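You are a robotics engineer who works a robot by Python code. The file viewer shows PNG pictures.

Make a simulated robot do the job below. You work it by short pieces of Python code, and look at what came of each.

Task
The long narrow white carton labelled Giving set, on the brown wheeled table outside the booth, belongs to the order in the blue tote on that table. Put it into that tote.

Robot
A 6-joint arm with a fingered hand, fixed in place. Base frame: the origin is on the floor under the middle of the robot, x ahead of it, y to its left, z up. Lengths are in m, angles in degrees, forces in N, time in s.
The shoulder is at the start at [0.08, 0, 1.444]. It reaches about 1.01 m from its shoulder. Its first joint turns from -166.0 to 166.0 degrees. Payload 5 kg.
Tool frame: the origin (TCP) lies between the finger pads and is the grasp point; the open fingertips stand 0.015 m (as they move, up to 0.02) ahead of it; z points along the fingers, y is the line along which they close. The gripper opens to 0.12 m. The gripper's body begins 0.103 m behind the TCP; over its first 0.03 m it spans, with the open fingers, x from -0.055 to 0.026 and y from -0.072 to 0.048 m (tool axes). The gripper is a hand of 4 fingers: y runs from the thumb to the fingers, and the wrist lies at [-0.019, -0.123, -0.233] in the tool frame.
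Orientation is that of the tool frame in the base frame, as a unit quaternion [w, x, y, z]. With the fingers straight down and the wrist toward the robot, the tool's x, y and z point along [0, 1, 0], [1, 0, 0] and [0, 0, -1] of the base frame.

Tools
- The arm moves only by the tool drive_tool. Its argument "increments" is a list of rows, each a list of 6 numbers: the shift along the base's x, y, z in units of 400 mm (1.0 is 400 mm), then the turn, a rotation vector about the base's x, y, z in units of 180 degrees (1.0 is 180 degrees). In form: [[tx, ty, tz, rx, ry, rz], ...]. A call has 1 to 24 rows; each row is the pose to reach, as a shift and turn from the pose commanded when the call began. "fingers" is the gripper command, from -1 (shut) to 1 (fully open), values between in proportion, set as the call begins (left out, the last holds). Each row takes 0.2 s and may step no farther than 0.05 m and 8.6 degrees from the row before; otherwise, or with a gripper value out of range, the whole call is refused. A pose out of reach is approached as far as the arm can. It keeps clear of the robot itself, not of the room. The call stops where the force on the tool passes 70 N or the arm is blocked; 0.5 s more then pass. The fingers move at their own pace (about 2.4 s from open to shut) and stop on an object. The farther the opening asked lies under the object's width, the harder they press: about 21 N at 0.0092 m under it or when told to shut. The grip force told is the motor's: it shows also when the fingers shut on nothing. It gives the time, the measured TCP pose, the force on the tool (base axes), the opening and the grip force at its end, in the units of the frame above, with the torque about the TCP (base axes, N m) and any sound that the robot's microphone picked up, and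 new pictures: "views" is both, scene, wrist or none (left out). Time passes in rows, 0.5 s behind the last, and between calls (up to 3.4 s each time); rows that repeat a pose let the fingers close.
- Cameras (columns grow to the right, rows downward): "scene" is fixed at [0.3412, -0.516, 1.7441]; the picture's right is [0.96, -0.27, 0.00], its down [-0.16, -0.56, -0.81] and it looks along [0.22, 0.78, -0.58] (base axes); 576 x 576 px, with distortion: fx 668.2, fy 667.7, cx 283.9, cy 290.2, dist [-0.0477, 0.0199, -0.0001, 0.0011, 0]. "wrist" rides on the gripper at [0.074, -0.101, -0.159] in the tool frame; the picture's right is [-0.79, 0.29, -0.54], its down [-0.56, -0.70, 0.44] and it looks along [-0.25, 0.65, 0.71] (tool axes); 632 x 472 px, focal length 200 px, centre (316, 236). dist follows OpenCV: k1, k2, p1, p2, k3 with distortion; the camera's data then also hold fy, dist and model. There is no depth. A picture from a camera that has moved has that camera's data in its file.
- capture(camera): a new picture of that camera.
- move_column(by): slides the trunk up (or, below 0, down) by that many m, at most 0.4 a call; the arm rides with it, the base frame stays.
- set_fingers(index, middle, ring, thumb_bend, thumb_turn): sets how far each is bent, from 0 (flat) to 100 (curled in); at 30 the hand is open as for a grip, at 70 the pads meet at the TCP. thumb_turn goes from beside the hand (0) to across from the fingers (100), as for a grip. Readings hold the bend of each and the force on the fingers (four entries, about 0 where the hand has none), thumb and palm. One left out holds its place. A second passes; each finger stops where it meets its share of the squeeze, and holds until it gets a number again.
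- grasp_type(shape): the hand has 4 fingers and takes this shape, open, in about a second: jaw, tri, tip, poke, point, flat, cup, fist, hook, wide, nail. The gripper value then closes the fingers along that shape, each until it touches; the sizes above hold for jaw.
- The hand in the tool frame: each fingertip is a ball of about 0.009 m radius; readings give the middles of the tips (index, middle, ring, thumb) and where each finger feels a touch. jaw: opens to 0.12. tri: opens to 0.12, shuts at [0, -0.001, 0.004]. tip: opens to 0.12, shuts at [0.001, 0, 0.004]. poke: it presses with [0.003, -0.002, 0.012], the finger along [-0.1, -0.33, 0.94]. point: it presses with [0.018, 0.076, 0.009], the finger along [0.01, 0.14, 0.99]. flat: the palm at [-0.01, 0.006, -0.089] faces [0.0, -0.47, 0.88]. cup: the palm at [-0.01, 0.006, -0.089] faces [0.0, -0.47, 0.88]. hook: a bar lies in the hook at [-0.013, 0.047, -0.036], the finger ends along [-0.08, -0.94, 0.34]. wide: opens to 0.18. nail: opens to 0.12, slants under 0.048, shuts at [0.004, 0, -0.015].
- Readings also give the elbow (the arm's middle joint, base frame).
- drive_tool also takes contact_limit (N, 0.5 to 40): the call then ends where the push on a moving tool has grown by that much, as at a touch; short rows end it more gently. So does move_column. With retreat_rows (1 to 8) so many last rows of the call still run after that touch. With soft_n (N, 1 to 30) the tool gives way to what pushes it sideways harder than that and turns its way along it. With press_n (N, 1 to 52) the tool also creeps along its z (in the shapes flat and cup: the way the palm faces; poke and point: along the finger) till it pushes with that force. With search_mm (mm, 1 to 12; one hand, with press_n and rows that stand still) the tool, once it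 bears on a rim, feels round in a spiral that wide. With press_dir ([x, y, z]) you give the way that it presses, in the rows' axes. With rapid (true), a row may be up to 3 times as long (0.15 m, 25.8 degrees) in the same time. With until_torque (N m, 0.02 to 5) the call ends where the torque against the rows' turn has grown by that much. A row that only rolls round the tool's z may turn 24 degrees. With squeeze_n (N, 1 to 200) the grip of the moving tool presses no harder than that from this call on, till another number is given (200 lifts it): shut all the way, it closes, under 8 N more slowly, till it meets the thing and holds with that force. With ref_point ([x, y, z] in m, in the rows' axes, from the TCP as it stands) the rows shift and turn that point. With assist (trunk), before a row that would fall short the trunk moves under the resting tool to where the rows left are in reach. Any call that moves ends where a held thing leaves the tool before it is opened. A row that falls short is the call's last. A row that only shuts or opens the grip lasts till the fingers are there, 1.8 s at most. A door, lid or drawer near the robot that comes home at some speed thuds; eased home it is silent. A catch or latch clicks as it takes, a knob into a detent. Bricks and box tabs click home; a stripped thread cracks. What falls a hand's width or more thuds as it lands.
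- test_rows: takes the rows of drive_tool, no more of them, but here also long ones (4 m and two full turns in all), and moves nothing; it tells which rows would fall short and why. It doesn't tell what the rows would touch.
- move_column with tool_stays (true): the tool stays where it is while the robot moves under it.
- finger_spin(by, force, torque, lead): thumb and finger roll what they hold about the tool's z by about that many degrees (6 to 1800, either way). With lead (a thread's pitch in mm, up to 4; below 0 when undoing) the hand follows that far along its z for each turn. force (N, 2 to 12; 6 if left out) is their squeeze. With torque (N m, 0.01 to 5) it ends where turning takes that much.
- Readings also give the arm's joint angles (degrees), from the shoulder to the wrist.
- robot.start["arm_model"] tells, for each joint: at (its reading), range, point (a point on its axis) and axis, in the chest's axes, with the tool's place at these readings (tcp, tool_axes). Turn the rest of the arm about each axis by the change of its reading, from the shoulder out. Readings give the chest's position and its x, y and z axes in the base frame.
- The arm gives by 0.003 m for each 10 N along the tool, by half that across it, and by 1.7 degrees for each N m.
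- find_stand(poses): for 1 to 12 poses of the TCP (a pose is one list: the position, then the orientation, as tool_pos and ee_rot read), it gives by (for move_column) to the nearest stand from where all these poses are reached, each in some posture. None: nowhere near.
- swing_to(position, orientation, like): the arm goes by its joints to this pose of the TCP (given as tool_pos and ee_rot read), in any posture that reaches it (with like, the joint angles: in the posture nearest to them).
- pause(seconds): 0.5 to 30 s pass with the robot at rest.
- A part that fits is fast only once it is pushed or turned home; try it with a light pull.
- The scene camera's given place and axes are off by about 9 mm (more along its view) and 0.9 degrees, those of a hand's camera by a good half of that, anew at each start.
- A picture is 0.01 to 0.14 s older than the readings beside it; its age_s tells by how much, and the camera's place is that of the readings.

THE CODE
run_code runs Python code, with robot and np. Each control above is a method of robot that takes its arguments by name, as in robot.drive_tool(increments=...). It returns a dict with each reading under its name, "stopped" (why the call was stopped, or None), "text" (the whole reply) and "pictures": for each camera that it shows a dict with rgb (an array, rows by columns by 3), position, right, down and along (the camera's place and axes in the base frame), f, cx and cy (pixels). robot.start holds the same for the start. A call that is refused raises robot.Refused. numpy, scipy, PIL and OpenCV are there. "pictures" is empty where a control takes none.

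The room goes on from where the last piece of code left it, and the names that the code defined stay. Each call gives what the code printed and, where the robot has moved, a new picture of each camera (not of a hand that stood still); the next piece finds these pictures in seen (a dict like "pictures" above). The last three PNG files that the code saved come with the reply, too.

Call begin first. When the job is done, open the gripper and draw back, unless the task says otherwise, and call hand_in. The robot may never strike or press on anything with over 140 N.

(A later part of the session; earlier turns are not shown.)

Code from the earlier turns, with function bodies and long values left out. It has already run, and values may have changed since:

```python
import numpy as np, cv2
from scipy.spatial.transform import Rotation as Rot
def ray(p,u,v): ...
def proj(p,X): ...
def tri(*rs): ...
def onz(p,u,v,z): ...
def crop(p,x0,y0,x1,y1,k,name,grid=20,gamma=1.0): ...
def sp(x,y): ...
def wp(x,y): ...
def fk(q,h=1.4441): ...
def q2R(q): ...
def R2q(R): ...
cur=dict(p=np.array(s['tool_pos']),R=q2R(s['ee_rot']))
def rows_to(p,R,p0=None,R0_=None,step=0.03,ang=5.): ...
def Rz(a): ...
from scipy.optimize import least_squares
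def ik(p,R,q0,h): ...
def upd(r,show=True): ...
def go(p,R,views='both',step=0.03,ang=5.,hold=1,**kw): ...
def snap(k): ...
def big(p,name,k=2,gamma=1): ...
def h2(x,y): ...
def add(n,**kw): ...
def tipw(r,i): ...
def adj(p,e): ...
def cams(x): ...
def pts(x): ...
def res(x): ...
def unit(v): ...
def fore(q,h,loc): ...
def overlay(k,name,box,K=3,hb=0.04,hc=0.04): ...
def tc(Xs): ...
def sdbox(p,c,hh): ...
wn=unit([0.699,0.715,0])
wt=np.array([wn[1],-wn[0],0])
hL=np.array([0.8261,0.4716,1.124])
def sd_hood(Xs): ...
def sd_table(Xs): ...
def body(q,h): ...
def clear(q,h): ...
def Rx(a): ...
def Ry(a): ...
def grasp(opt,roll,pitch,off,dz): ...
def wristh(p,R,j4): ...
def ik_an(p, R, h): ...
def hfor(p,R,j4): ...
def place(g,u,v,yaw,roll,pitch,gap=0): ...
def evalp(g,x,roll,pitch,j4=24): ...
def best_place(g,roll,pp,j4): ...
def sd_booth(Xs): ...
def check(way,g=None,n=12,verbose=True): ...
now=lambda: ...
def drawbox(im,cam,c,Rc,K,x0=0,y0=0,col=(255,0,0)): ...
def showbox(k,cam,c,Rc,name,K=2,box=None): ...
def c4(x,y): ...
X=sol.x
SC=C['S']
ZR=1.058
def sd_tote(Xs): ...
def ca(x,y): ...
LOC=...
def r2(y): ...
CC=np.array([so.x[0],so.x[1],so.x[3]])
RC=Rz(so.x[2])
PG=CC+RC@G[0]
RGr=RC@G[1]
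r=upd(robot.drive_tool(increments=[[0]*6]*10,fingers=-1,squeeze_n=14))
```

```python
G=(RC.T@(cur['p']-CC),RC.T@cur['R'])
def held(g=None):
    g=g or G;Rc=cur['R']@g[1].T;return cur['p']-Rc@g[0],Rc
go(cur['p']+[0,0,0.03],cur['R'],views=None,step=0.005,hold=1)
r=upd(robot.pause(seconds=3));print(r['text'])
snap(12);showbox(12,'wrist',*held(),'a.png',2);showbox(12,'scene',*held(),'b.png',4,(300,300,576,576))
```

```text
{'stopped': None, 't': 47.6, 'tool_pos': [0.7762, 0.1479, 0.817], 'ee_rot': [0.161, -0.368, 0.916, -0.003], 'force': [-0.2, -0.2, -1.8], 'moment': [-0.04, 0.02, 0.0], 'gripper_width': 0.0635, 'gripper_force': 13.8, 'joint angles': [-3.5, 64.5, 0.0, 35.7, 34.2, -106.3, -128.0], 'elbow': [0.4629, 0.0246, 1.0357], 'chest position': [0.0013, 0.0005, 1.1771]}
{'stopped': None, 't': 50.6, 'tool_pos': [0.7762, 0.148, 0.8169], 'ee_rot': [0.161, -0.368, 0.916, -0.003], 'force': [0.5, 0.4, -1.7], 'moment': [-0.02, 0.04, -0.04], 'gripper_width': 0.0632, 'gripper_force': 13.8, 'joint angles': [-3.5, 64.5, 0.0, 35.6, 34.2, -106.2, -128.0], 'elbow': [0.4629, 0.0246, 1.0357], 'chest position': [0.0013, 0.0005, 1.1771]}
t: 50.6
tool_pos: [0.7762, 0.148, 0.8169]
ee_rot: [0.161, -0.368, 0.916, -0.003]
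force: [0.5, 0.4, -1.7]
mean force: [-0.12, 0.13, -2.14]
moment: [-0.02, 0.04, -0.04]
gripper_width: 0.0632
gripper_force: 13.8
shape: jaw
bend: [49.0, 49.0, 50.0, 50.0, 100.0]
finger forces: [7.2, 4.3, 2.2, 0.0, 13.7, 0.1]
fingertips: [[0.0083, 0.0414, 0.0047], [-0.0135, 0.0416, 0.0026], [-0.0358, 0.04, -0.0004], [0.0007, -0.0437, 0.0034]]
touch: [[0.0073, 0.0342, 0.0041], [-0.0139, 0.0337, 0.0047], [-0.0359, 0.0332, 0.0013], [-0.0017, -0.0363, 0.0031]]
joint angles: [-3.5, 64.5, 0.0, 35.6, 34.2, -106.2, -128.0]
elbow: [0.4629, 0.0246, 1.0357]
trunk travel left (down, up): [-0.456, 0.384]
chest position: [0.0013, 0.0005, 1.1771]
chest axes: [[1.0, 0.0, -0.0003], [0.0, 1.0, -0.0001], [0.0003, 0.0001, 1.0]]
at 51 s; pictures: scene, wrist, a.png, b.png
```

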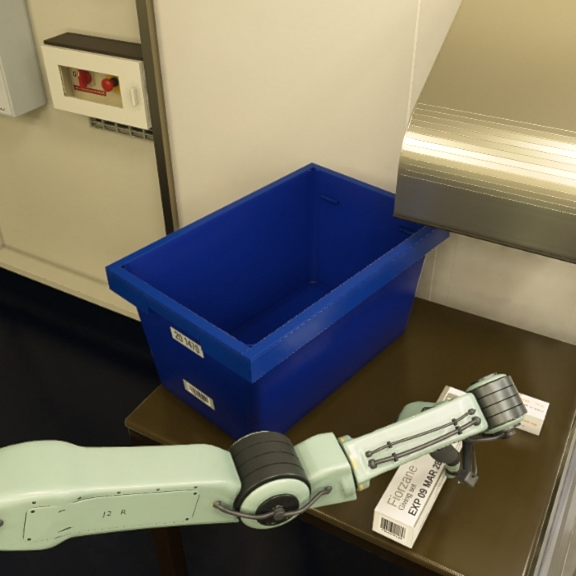

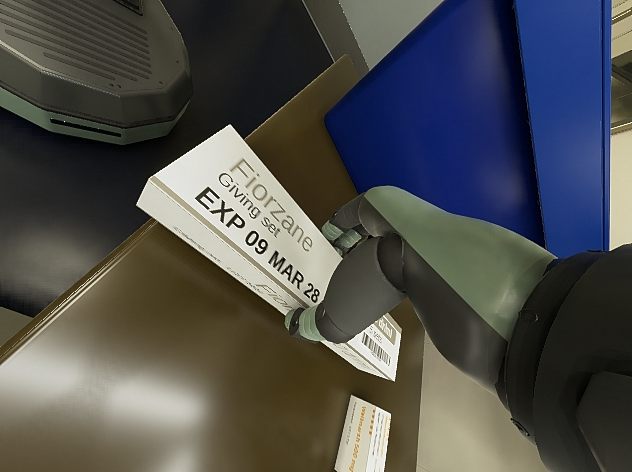

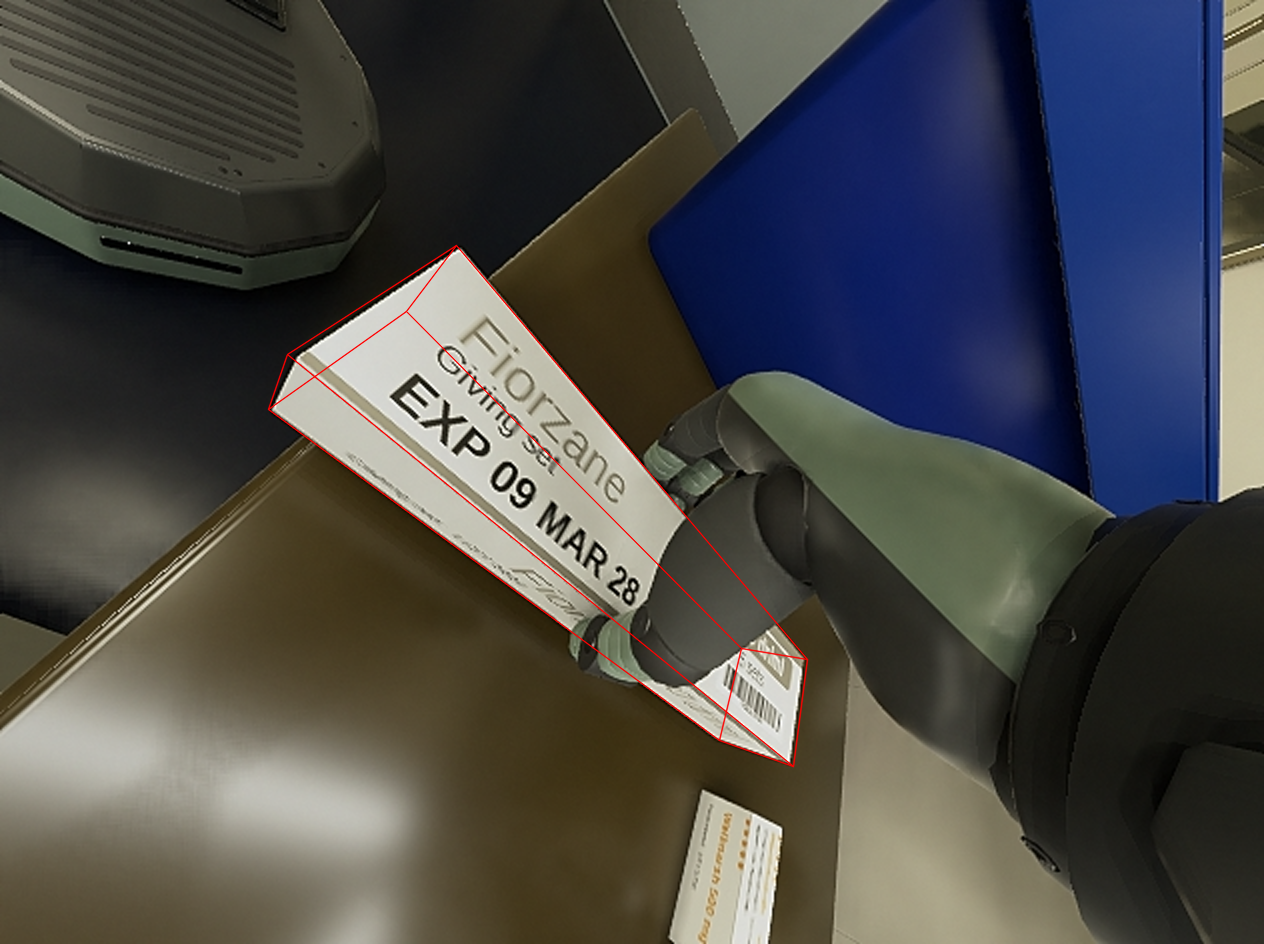

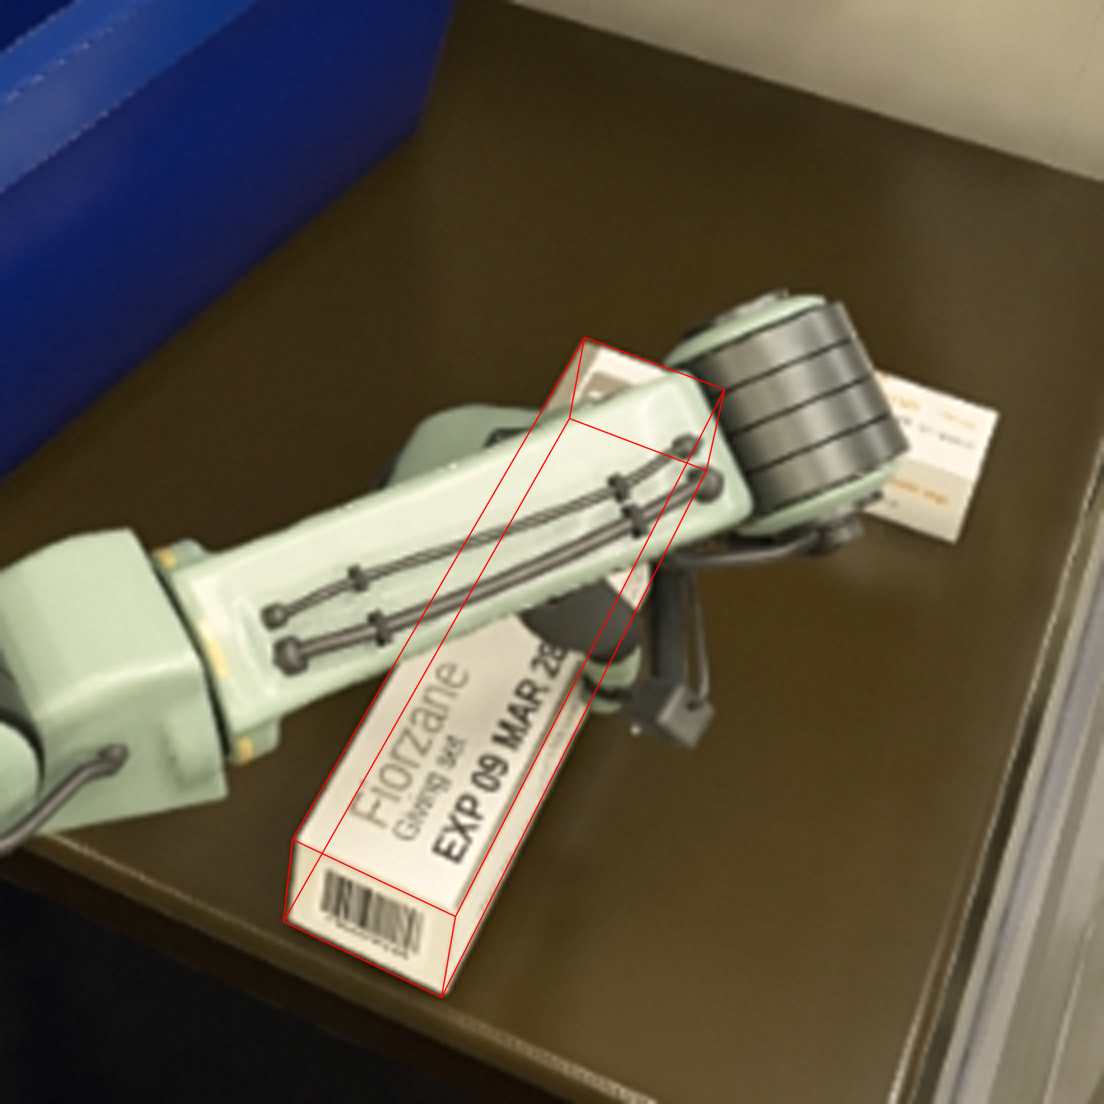

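```python
print('hood vertical edge in scene',proj(SC,[hL+[0,0,z] for z in(0,.05,.1,.15)]))
def sd_hood(Xs):
    d=Xs-hL;p=np.stack([d@wn,d@wt,d[:,2]],1)
    return sdbox(p,[0.15,0.185,0.4],[0.16,0.19,0.4])
for rl,pp,j4 in[(-17,3,20),(-17,4.5,20),(-17,4.5,17),(-20,4.5,20),(-17,6,20)]:
    x,e=best_place(G,rl,pp,j4);print(rl,pp,j4,x,e)
pP,RP,cP,RcP=place(G,-0.058,-0.052,-3,-17,4.5);hP=hfor(pP,RP,20);print(pP,hP)
def Rh(yaw,roll=-17,pitch=0): return Rz(yaw)@Ry(pitch)@Rx(roll)@G[1]
H=1.555
way=[now(),(cur['p']+[0,0,.09],cur['R'],cur['h']+.09),(np.array([0.735,0.15,0.87]),Rh(45),cur['h']+.09),(np.array([0.735,0.15,0.87+H-cur['h']-.09]),Rh(45),H),(np.array([0.655,0.28,1.145]),Rh(50),H),(np.array([0.59,0.42,1.145]),Rh(42),H),(np.array([0.595,0.475,1.145]),Rh(30),H),(pP+[0,0,H-hP],RP,H),(pP,RP,hP)]
check(way,G)
```

```text
hood vertical edge in scene [[393.6553 215.6964]
 [395.9914 191.6211]
 [398.4296 166.3827]
 [400.9763 139.9046]]
-17 3 20 [-0.064  -0.0636 -6.0024] (0.022, (array([-40.,  52.,   0.,  20.,  12., -58., -89.]), np.float64(1.434), {'fore': 0.022, 'hand': 0.0225, 'upper': 0.048}, np.float64(0.014)))
-17 4.5 20 [-0.0599 -0.0601 -5.4568] (0.026, (array([-40.,  54.,   0.,  20.,  12., -61., -89.]), np.float64(1.419), {'fore': 0.026, 'hand': 0.026, 'upper': 0.0429}, np.float64(0.018)))
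-17 4.5 17 [-0.0573 -0.0536 -2.8689] (0.0301, (array([-41.,  56.,   0.,  17.,  13., -61., -92.]), np.float64(1.414), {'fore': 0.0301, 'hand': 0.0314, 'upper': 0.0456}, np.float64(0.022)))
-20 4.5 20 [-0.0593 -0.0529 -2.3321] (0.0273, (array([-42.,  55.,   0.,  20.,   9., -63., -90.]), np.float64(1.411), {'fore': 0.0273, 'hand': 0.032, 'upper': 0.0409}, np.float64(0.02)))
-17 6 20 [-0.0586 -0.0549 -1.5384] (0.029, (array([-40.,  55.,   0.,  20.,  13., -65., -92.]), np.float64(1.405), {'fore': 0.029, 'hand': 0.0299, 'upper': 0.0394}, np.float64(0.021)))
[0.6054 0.4682 0.8141] 1.4121536914604986
{'fore': 0.175, 'hand': 0.059, 'upper': 0.14, 'booth': 0.051, 'tips': 0.038, 'c_tote': 0.172, 'c_hood': 0.208, 'c_low': 0.784} 
    qmin [  -4.   64.    0.   37.   34. -107. -128.] qmax [  -4.   64.    0.   37.   34. -107. -128.]
{'fore': 0.125, 'hand': 0.089, 'upper': 0.118, 'booth': 0.051, 'tips': 0.071, 'c_tote': 0.152, 'c_hood': 0.208, 'c_low': 0.828} 
    qmin [  -9.   46.    0.   37.   21. -112. -128.] qmax [  -4.   64.    0.   71.   34. -107. -125.]
{'fore': 0.125, 'hand': 0.089, 'upper': 0.118, 'booth': 0.153, 'tips': 0.071, 'c_tote': 0.119, 'c_hood': 0.1, 'c_low': 0.828} 
    qmin [  -9.   46.    0.   71.   21. -112. -126.] qmax [  -9.   46.    0.   71.   21. -112. -126.]
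{'fore': 0.209, 'hand': 0.061, 'upper': 0.193, 'booth': 0.153, 'tips': 0.043, 'c_tote': 0.045, 'c_hood': 0.061, 'c_low': 1.103} 
    qmin [ -22.   39.    0.   71.   20. -113. -126.] qmax [  -9.   46.    0.   81.   21. -112. -117.]
{'fore': 0.2, 'hand': 0.061, 'upper': 0.187, 'booth': 0.291, 'tips': 0.043, 'c_tote': 0.045, 'c_hood': 0.038, 'c_low': 1.103} 
    qmin [ -37.   39.    0.   78.   15. -113. -117.] qmax [ -22.   41.    0.   81.   20. -105.  -97.]
{'fore': 0.202, 'hand': 0.127, 'upper': 0.189, 'booth': 0.444, 'tips': 0.106, 'c_tote': 0.046, 'c_hood': 0.071, 'c_low': 1.103} 
    qmin [ -42.   41.    0.   68.   10. -105.  -97.] qmax [-37.  46.   0.  78.  15. -97. -83.]
{'fore': 0.143, 'hand': 0.046, 'upper': 0.166, 'booth': 0.473, 'tips': 0.034, 'c_tote': 0.033, 'c_hood': 0.071, 'c_low': 0.901} 
    qmin [-42.  45.   0.  20.  10. -97. -91.] qmax [-41.  54.   0.  68.  13. -62. -83.]
{'fore': 0.025, 'hand': 0.033, 'upper': 0.04, 'booth': 0.473, 'tips': 0.016, 'c_tote': 0.021, 'c_hood': 0.166, 'c_low': 0.758} 
    qmin [-41.  54.   0.  20.  13. -62. -91.] qmax [-41.  54.   0.  20.  13. -62. -91.]
at 51 s; pictures: none, as the robot has not moved
```

```python
r=upd(robot.move_column(by=0.09))
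go(np.array([0.735,0.15,cur['h']-0.405]),Rh(45),views=None,step=0.01,ang=2.5,hold=1)
print(cur['r']['finger forces'])
r=upd(robot.move_column(by=0.15));r=upd(robot.move_column(by=1.553-cur['h']));print(r['text'])
snap(13);showbox(13,'wrist',*held(),'a.png',2);showbox(13,'scene',*held(),'b.png',2)
```

```text
{'stopped': None, 't': 52.2, 'tool_pos': [0.7772, 0.1466, 0.9066], 'ee_rot': [0.16, -0.368, 0.916, -0.003], 'force': [-0.9, -0.6, -2.7], 'moment': [-0.01, 0.09, -0.05], 'gripper_width': 0.0632, 'gripper_force': 13.8, 'joint angles': [-3.5, 64.4, 0.0, 36.0, 34.2, -106.5, -127.8], 'elbow': [0.4632, 0.0233, 1.1286], 'chest position': [0.0007, 0.0009, 1.266]}
{'stopped': None, 't': 54.0, 'tool_pos': [0.7352, 0.1502, 0.8618], 'ee_rot': [0.215, -0.396, 0.883, -0.135], 'force': [-0.2, 0.1, -2.8], 'moment': [-0.02, 0.01, 0.03], 'gripper_width': 0.0632, 'gripper_force': 14.2, 'joint angles': [-9.0, 45.3, 0.0, 70.3, 20.9, -110.9, -126.2], 'elbow': [0.392, 0.0485, 1.0105], 'chest position': [0.0004, 0.0008, 1.2661]}
[7.6, 4.1, 1.9, 0.0, 12.9, 0.0]
{'stopped': None, 't': 56.4, 'tool_pos': [0.736, 0.1494, 1.0108], 'ee_rot': [0.215, -0.397, 0.882, -0.135], 'force': [0.6, 1.2, -2.6], 'moment': [-0.02, 0.05, 0.01], 'gripper_width': 0.0634, 'gripper_force': 14.2, 'joint angles': [-9.0, 45.3, 0.0, 70.2, 20.9, -110.8, -126.2], 'elbow': [0.395, 0.0511, 1.1588], 'chest position': [0.0005, 0.0009, 1.4164]}
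{'stopped': None, 't': 58.5, 'tool_pos': [0.7353, 0.1506, 1.147], 'ee_rot': [0.216, -0.397, 0.882, -0.135], 'force': [0.2, -0.7, -0.9], 'moment': [-0.04, 0.1, 0.0], 'gripper_width': 0.0631, 'gripper_force': 13.9, 'joint angles': [-9.0, 45.4, 0.0, 70.2, 20.9, -110.8, -126.2], 'elbow': [0.3918, 0.0527, 1.2963], 'chest position': [0.0008, 0.0001, 1.5529]}
t: 58.5
tool_pos: [0.7353, 0.1506, 1.147]
ee_rot: [0.216, -0.397, 0.882, -0.135]
force: [0.2, -0.7, -0.9]
moment: [-0.04, 0.1, 0.0]
gripper_width: 0.0631
gripper_force: 13.9
shape: jaw
bend: [49.0, 49.0, 50.0, 50.0, 100.0]
finger forces: [7.2, 4.5, 2.5, 0.0, 13.8, 0.1]
fingertips: [[0.0083, 0.0414, 0.0047], [-0.0139, 0.0408, 0.0043], [-0.0359, 0.0387, 0.0002], [0.0005, -0.0432, 0.0036]]
touch: [[0.008, 0.0341, 0.005], [-0.014, 0.0347, 0.0049], [-0.0354, 0.0317, 0.001], [0.0001, -0.0353, 0.0029]]
joint angles: [-9.0, 45.4, 0.0, 70.2, 20.9, -110.8, -126.2]
elbow: [0.3918, 0.0527, 1.2963]
trunk travel left (down, up): [-0.833, 0.007]
chest position: [0.0008, 0.0001, 1.5529]
chest axes: [[1.0, 0.0, -0.0006], [0.0, 1.0, -0.0001], [0.0006, 0.0001, 1.0]]
at 59 s; pictures: scene, wrist, a.png, b.png
```

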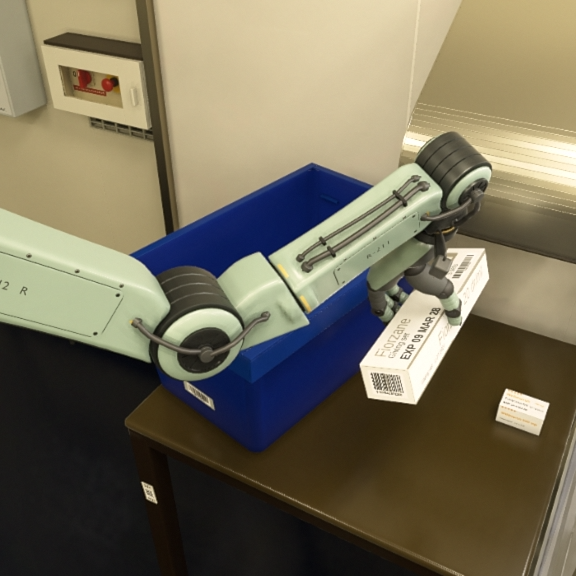

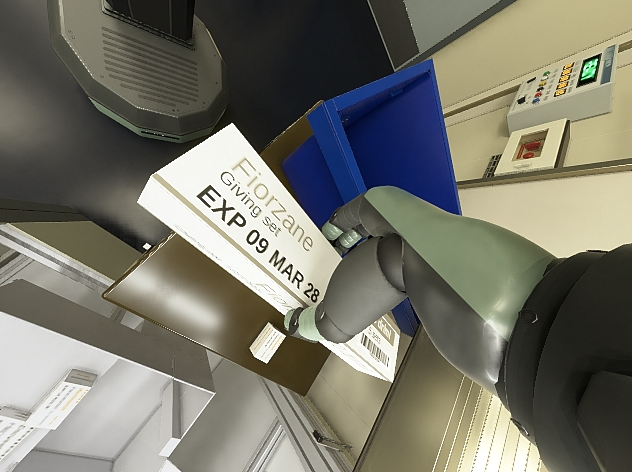

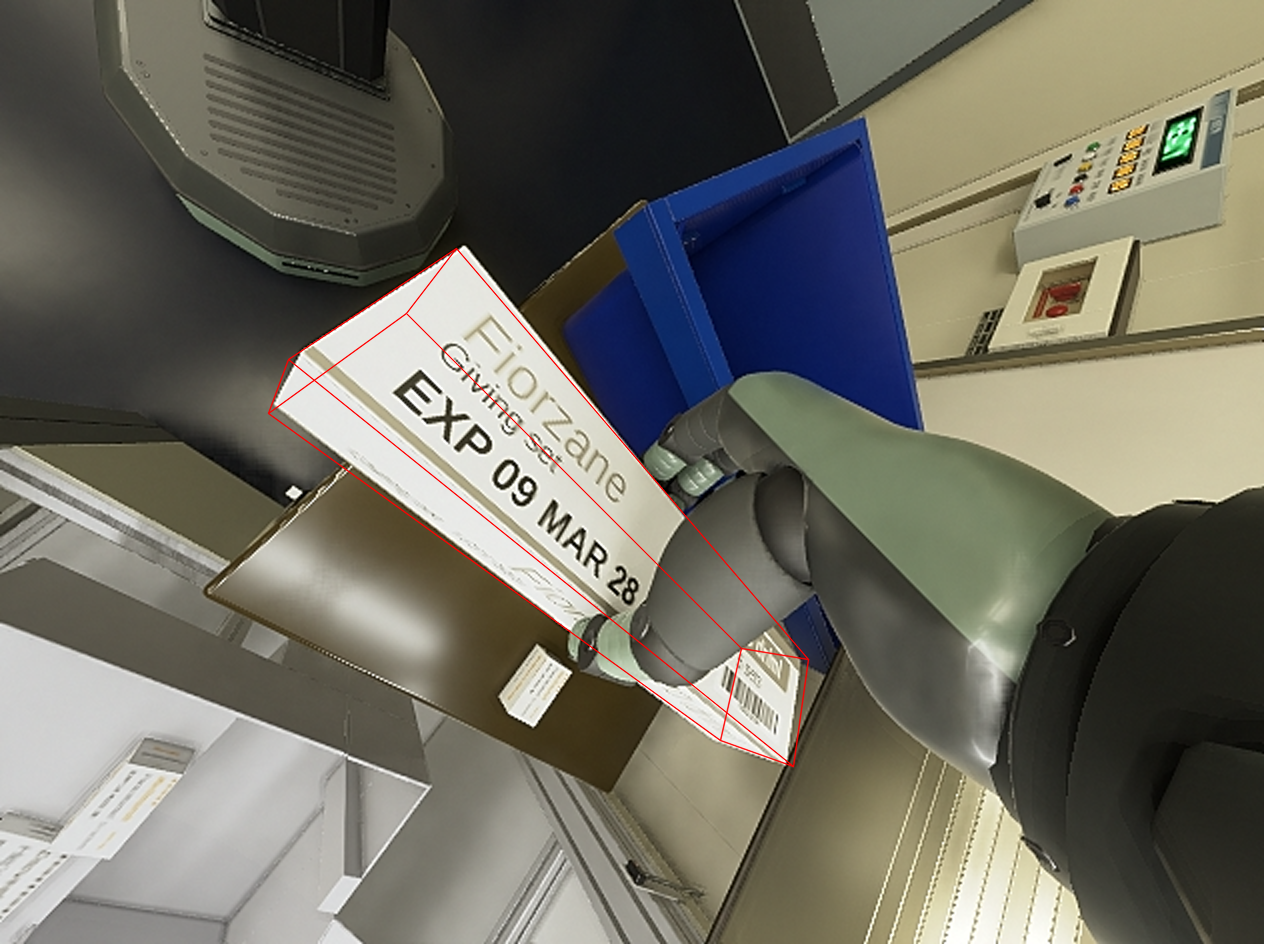

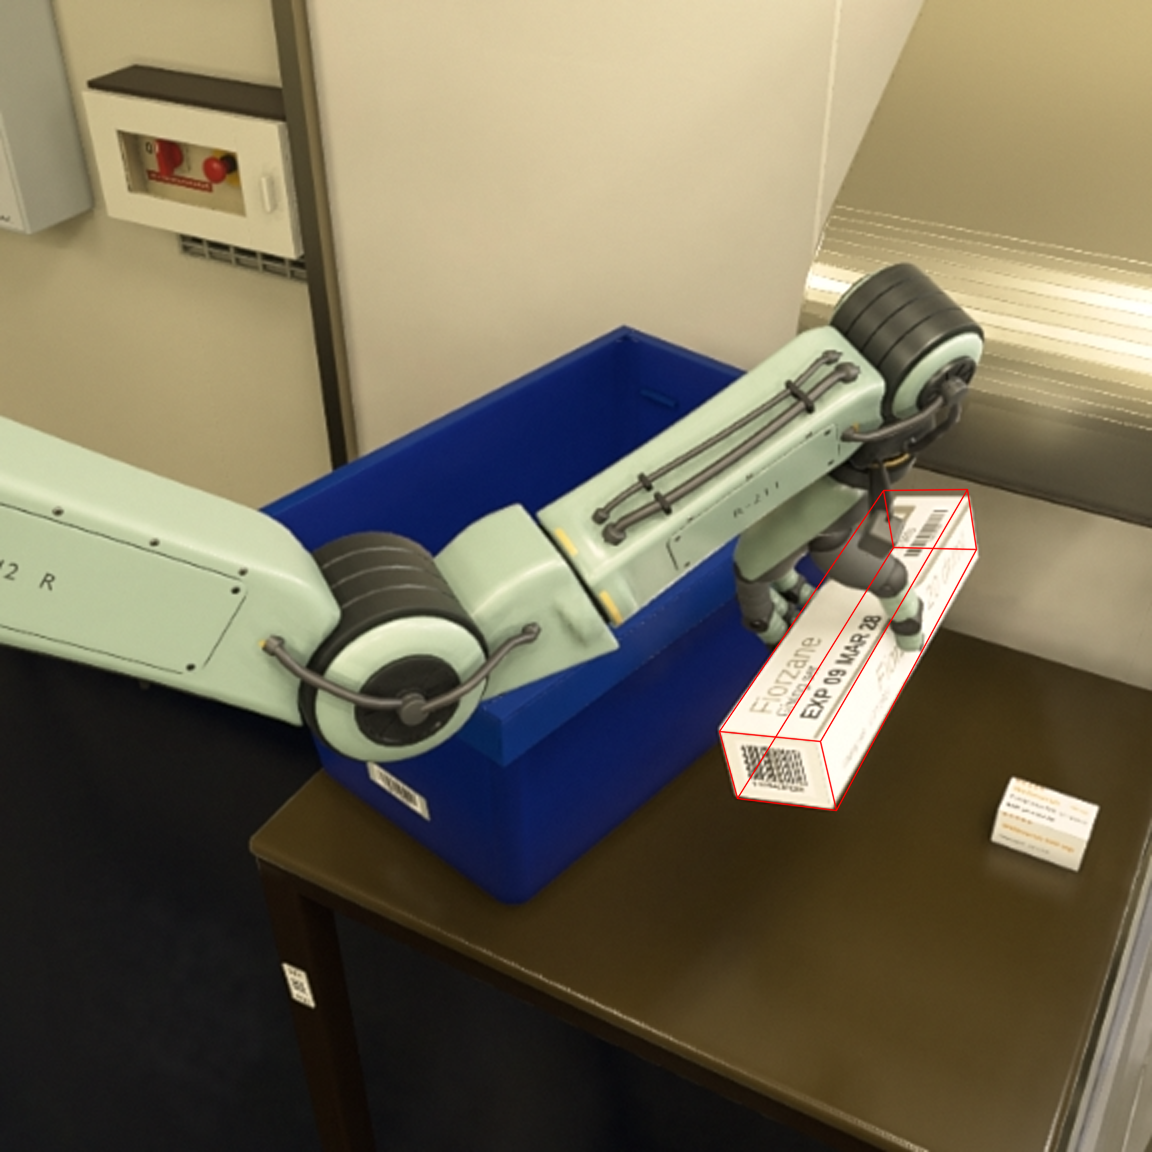

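```python
wps=[(np.array([0.652,0.275,1.143]),Rh(50)),(np.array([0.585,0.415,1.143]),Rh(42)),(np.array([0.595,0.475,1.143]),Rh(30))]
check([now()]+[(p,R,cur['h']) for p,R in wps],G)
for p,R in wps:
    t=robot.test_rows(increments=rows_to(p,R,step=0.012,ang=2.5))['text'];print(t.split('\n')[0])
    if 'every row' not in t: break
    r=go(p,R,views=None,step=0.012,ang=2.5,hold=0);print(r['finger forces'])
    if r['stopped']: break
snap(14);showbox(14,'wrist',*held(),'a.png',2);showbox(14,'scene',*held(),'b.png',2)
```

```text
{'fore': 0.207, 'hand': 0.059, 'upper': 0.191, 'booth': 0.152, 'tips': 0.041, 'c_tote': 0.043, 'c_hood': 0.066, 'c_low': 1.101} 
    qmin [ -22.   39.    0.   70.   20. -113. -126.] qmax [  -9.   45.    0.   82.   21. -111. -117.]
{'fore': 0.197, 'hand': 0.059, 'upper': 0.185, 'booth': 0.289, 'tips': 0.041, 'c_tote': 0.043, 'c_hood': 0.044, 'c_low': 1.101} 
    qmin [ -37.   38.    0.   80.   15. -113. -117.] qmax [ -22.   40.    0.   83.   20. -106.  -97.]
{'fore': 0.199, 'hand': 0.123, 'upper': 0.186, 'booth': 0.444, 'tips': 0.103, 'c_tote': 0.043, 'c_hood': 0.071, 'c_low': 1.101} 
    qmin [ -42.   40.    0.   68.   10. -106.  -97.] qmax [-37.  46.   0.  80.  15. -97. -83.]
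every row is in reach
{'stopped': None, 't': 61.7, 'tool_pos': [0.6515, 0.2737, 1.1467], 'ee_rot': [0.219, -0.432, 0.865, -0.127], 'force': [-0.8, -1.6, -2.3], 'moment': [0.04, 0.08, -0.02], 'gripper_width': 0.0631, 'gripper_force': 13.9, 'joint angles': [-22.1, 38.9, 0.0, 82.5, 20.4, -113.9, -116.6], 'elbow': [0.3452, 0.1085, 1.2582], 'chest position': [0.0006, 0.0001, 1.5529]}
[7.5, 4.4, 2.1, 0.0, 13.4, 0.0]
every row is in reach
{'stopped': None, 't': 65.1, 'tool_pos': [0.5843, 0.4151, 1.1396], 'ee_rot': [0.211, -0.371, 0.893, -0.142], 'force': [-0.2, -0.1, -2.3], 'moment': [-0.06, 0.01, -0.01], 'gripper_width': 0.0631, 'gripper_force': 13.8, 'joint angles': [-37.5, 39.5, 0.0, 80.4, 15.3, -106.1, -96.8], 'elbow': [0.3097, 0.1761, 1.2625], 'chest position': [0.0005, 0.0003, 1.5529]}
[7.5, 4.2, 2.1, 0.1, 13.3, 0.0]
every row is in reach
{'stopped': None, 't': 66.8, 'tool_pos': [0.5963, 0.4744, 1.1429], 'ee_rot': [0.196, -0.274, 0.928, -0.16], 'force': [-0.3, 0.4, -2.2], 'moment': [-0.03, 0.08, 0.0], 'gripper_width': 0.0631, 'gripper_force': 14.3, 'joint angles': [-42.0, 46.0, 0.0, 68.1, 10.6, -96.9, -83.4], 'elbow': [0.3194, 0.2129, 1.2971], 'chest position': [0.0003, 0.0002, 1.5529]}
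[7.5, 4.3, 2.1, 0.1, 13.2, 0.1]
at 67 s; pictures: scene, wrist, a.png, b.png
```

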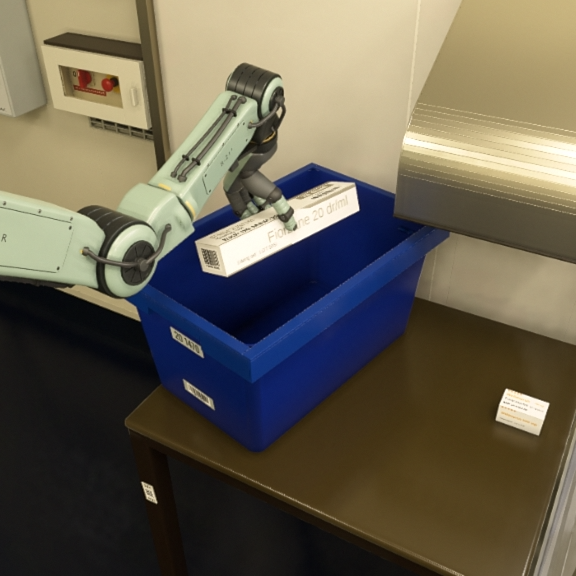

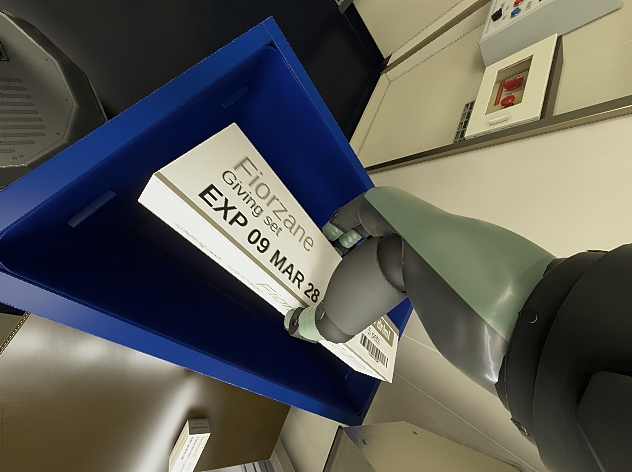

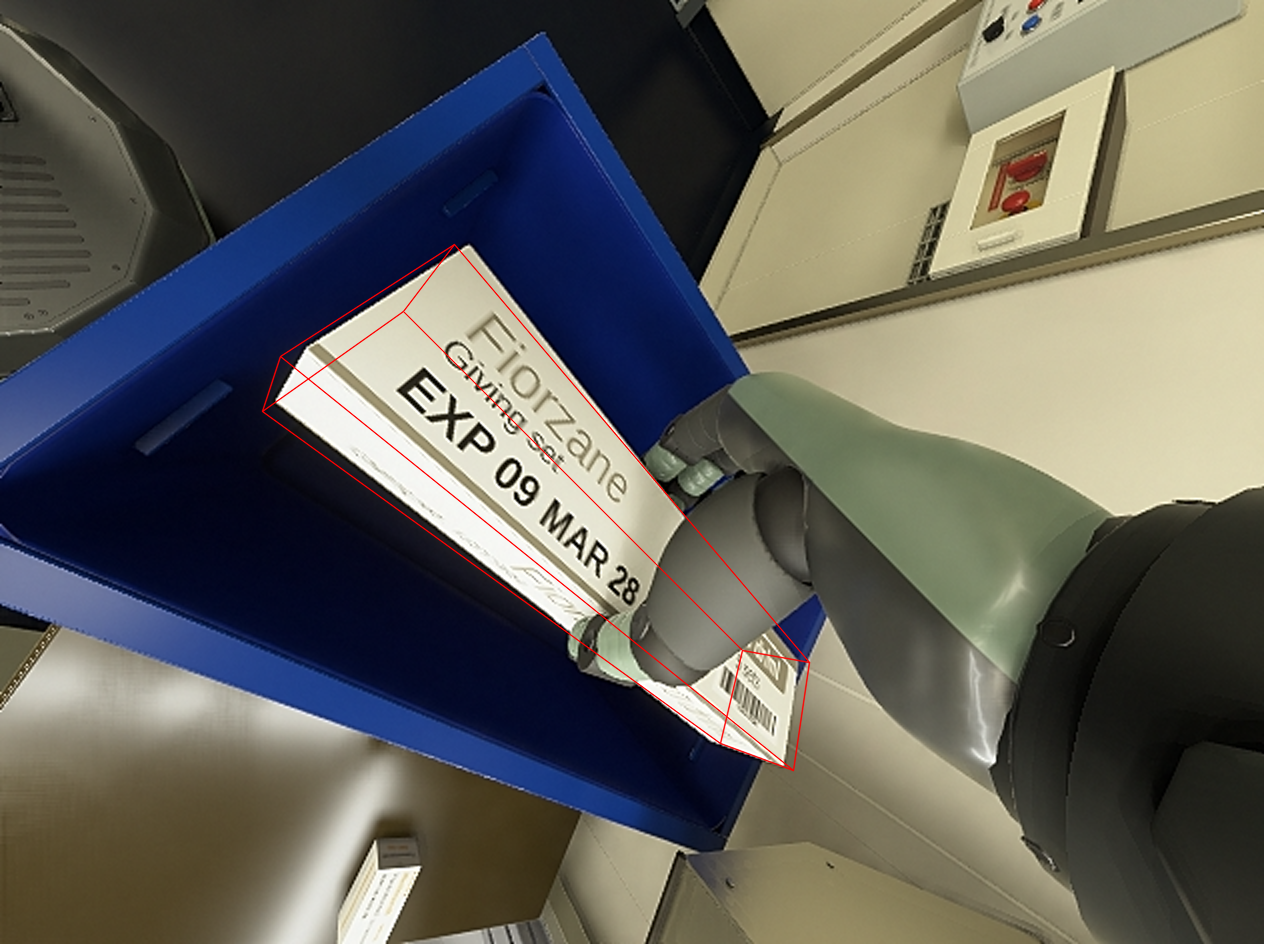

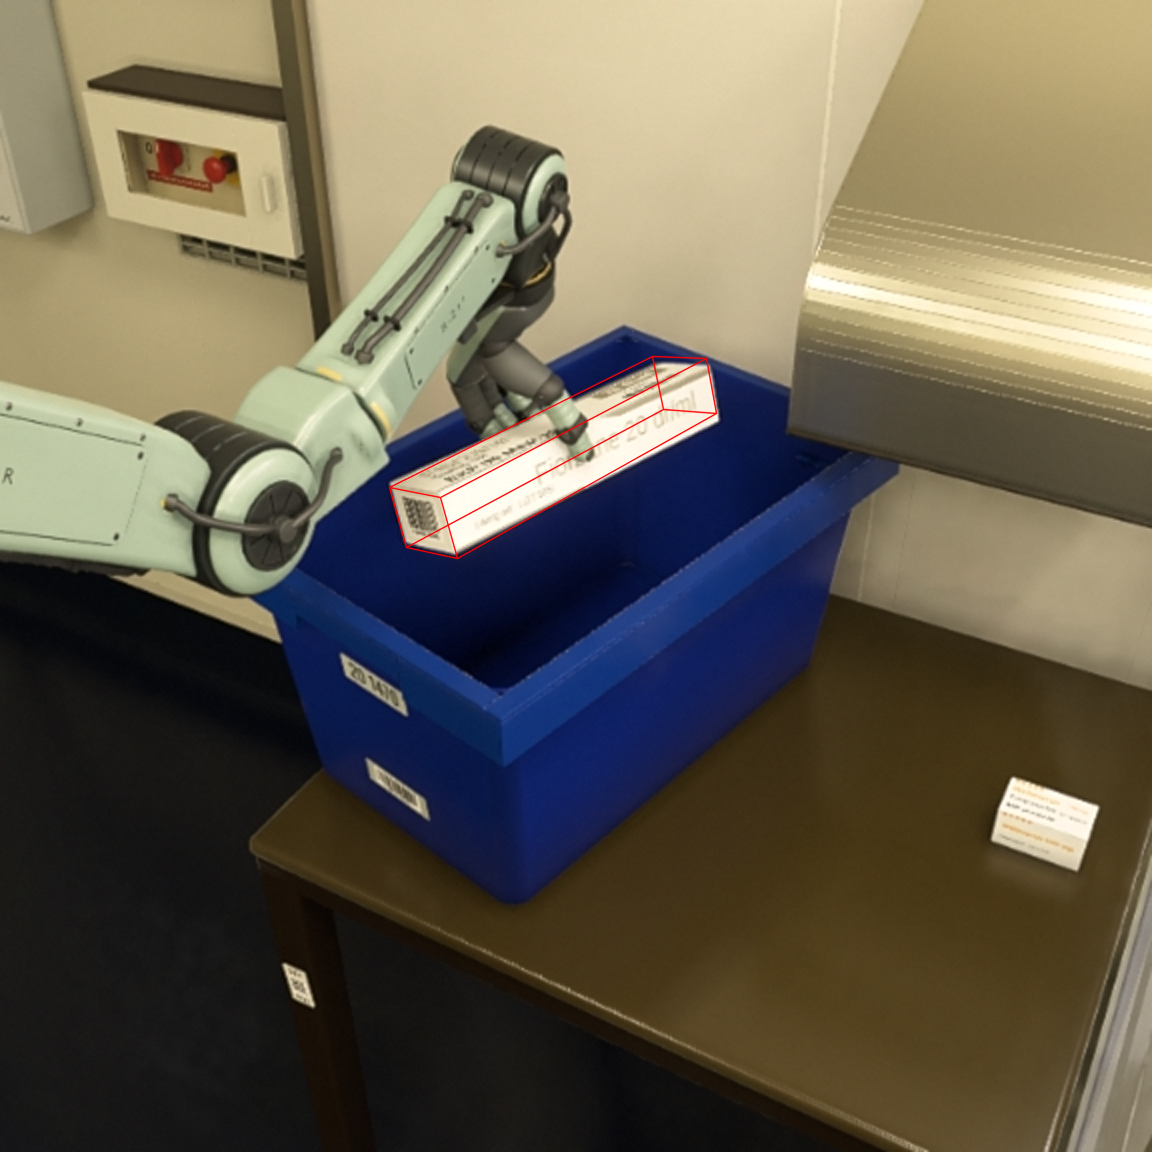

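```python
C=cams(X)
def fitheld(ob):
    c0,R0c=held()
    f=lambda y:np.r_[np.concatenate([proj(C[k],c0+y[:3]+Rot.from_rotvec(y[3:]).as_matrix()@R0c@LOC[n])[0]-uv for n,k,uv in ob]),y[:3]/0.002]
    so=least_squares(f,np.zeros(6));print(so.x[:3],np.degrees(R0c.T@so.x[3:]),np.round(so.fun,1))
    Rc=Rot.from_rotvec(so.x[3:]).as_matrix()@R0c;c=c0+so.x[:3]
    return (Rc.T@(cur['p']-c),Rc.T@cur['R'])
G0=G
G=fitheld([('NL','W14',h2(470,245)),('NR','W14',h2(306,346)),('NRb','W14',h2(275,401)),('FR','W14',h2(785,766)),('FRb','S',h2(719,421)),('FR','S',h2(710,364)),('NL','S',h2(391,483)),('NRb','S',h2(456,555))])
print('rim NL',proj(C['W14'],pts(X)['tNL']),h2(543,33),'FR',proj(C['W14'],pts(X)['tFR']),h2(724,851))
print('near rim inner',tc(onz(C['W14'],*h2(13,462),ZR)),tc(onz(C['W14'],*h2(541,82),ZR)),'outer',tc(onz(C['W14'],*h2(0,380),ZR)),'right inner',tc(onz(C['W14'],*h2(0,535),ZR)))
pP,RP,cP,RcP=place(G,-0.057,-0.052,-3,-18,4.5);hP=hfor(pP,RP,20);print(pP,hP)
pA=pP+[0,0,cur['h']-hP]
check([now(),(pA+[0,0,0.03],RP,cur['h']),(pA,RP,cur['h']),(pP,RP,hP)],G)
print(robot.test_rows(increments=rows_to(pA,RP,step=0.012))['text'])
```

```text
[ 0.0012  0.0016 -0.0031] [-1.3046  1.6308 -0.9836] [ 0.3 -0.2  0.   0.6 -0.4  0.6 -0.5  0.8 -0.2 -0.9 -0.7 -0.1 -1.8  0.2
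 -1.5 -0.6  0.6  0.8 -1.5]
rim NL [[268.6146  14.9335]] (271.25, 16.25) FR [[358.7118 428.8636]] (361.75, 425.25)
near rim inner [[-0.273  -0.1426  1.058 ]] [[-0.2727  0.1683  1.058 ]] outer [[-0.2934 -0.1209  1.058 ]] right inner [[-0.2586 -0.1656  1.058 ]]
[0.6053 0.4668 0.8174] 1.4275431062323638
{'fore': 0.154, 'hand': 0.046, 'upper': 0.16, 'booth': 0.471, 'tips': 0.034, 'c_tote': 0.035, 'c_hood': 0.066, 'c_low': 0.914} 
    qmin [-42.  45.   0.  35.  11. -97. -91.] qmax [-40.  48.   0.  68.  13. -71. -83.]
{'fore': 0.128, 'hand': 0.043, 'upper': 0.16, 'booth': 0.471, 'tips': 0.031, 'c_tote': 0.032, 'c_hood': 0.154, 'c_low': 0.884} 
    qmin [-40.  48.   0.  20.  13. -71. -93.] qmax [-40.  53.   0.  35.  14. -60. -91.]
{'fore': 0.029, 'hand': 0.032, 'upper': 0.048, 'booth': 0.471, 'tips': 0.02, 'c_tote': 0.022, 'c_hood': 0.181, 'c_low': 0.758} 
    qmin [-40.  53.   0.  20.  14. -60. -93.] qmax [-40.  53.   0.  20.  14. -60. -93.]
every row is in reach
fingertips at the last pose, as now bent (base frame): [[0.582, 0.495, 0.922], [0.598, 0.507, 0.927], [0.613, 0.519, 0.936], [0.627, 0.434, 0.959]]
at 67 s; pictures: scene, wrist
```

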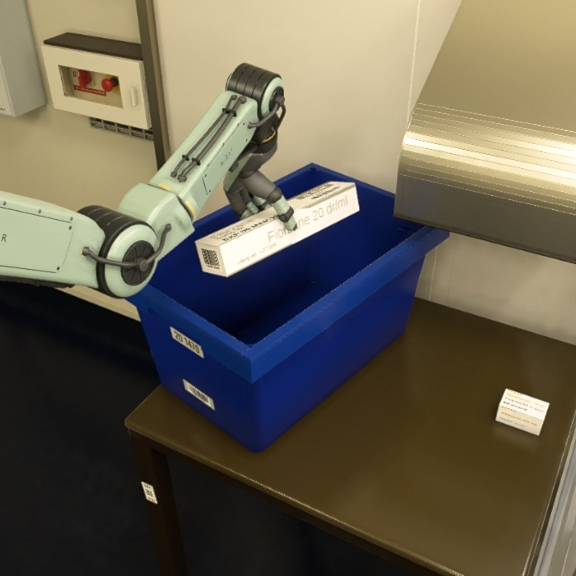

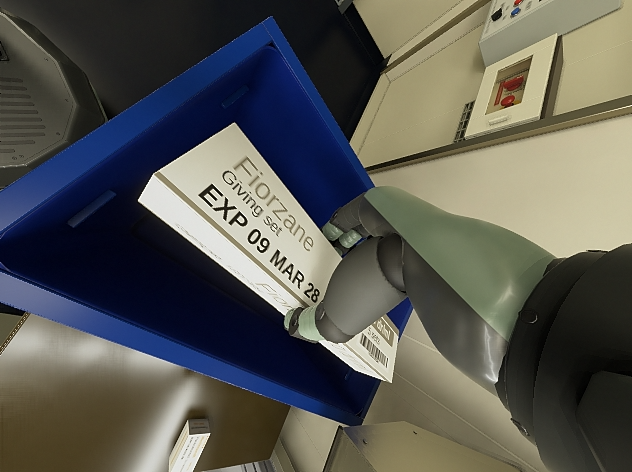

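```python
pP,RP,cP,RcP=place(G,-0.058,-0.054,-3,-18,3.5);hP=hfor(pP,RP,20);print(pP,hP)
pA=pP+[0,0,cur['h']-hP]
check([(pA,RP,cur['h']),(pP,RP,hP)],G)
r=go(pA+[0,0,0.035],RP,views=None,step=0.01,hold=1,contact_limit=6)
if not r['stopped']:
    r=go(pA,RP,views=None,step=0.004,hold=3,contact_limit=6)
print(r['text']);print(clear(cur['q'],cur['h']))
snap(15);showbox(15,'wrist',*held(),'a.png',2);overlay(15,'b.png',(0,130,460,460),hb=0.034,hc=0.034)
```

```text
[0.6054 0.4645 0.8142] 1.434676233401848
{'fore': 0.025, 'hand': 0.029, 'upper': 0.05, 'booth': 0.47, 'tips': 0.016, 'c_tote': 0.021, 'c_hood': 0.187, 'c_low': 0.758} 
    qmin [-40.  52.   0.  20.  14. -59. -94.] qmax [-40.  52.   0.  20.  14. -59. -94.]
{'stopped': None, 't': 74.3, 'tool_pos': [0.6072, 0.4668, 0.9679], 'ee_rot': [0.174, -0.287, 0.928, -0.163], 'force': [0.8, 0.5, -1.8], 'moment': [-0.03, 0.05, -0.02], 'gripper_width': 0.0629, 'gripper_force': 14.5, 'joint angles': [-40.4, 47.8, 0.0, 35.2, 12.7, -69.5, -91.3], 'elbow': [0.3263, 0.2126, 1.3094], 'chest position': [0.0005, 0.0004, 1.5529]}
{'stopped': None, 't': 77.0, 'tool_pos': [0.6045, 0.4638, 0.9346], 'ee_rot': [0.178, -0.282, 0.929, -0.162], 'force': [0.5, -0.3, -2.0], 'moment': [-0.01, 0.01, -0.02], 'gripper_width': 0.0629, 'gripper_force': 14.3, 'joint angles': [-40.5, 49.8, 0.0, 25.2, 13.3, -61.0, -92.8], 'elbow': [0.3363, 0.2164, 1.3199], 'chest position': [0.0004, 0.0003, 1.5529]}
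t: 77.0
tool_pos: [0.6045, 0.4638, 0.9346]
ee_rot: [0.178, -0.282, 0.929, -0.162]
force: [0.5, -0.3, -2.0]
mean force: [-0.27, 0.01, -1.81]
moment: [-0.01, 0.01, -0.02]
gripper_width: 0.0629
gripper_force: 14.3
shape: jaw
bend: [48.0, 49.0, 50.0, 50.0, 100.0]
finger forces: [7.6, 3.7, 1.9, 0.1, 12.7, 0.0]
fingertips: [[0.007, 0.0406, 0.0054], [-0.0143, 0.0411, 0.0051], [-0.0365, 0.0404, -0.0002], [0.0005, -0.0432, 0.0036]]
touch: [[0.0068, 0.034, 0.0062], [-0.0129, 0.0348, 0.0048], [-0.0345, 0.0319, 0.0004], [-0.0006, -0.0342, 0.0035]]
joint angles: [-40.5, 49.8, 0.0, 25.2, 13.3, -61.0, -92.8]
elbow: [0.3363, 0.2164, 1.3199]
joints allow a turn about the tool's z of: [130.0, 0.0]
trunk travel left (down, up): [-0.833, 0.007]
chest position: [0.0004, 0.0003, 1.5529]
chest axes: [[1.0, 0.0, -0.0003], [0.0, 1.0, -0.0003], [0.0003, 0.0003, 1.0]]
{'fore': 0.1197, 'hand': 0.0413, 'upper': 0.155}
[-0.0009  0.0009 -0.0001]
at 77 s; pictures: scene, wrist, a.png, b.png
```

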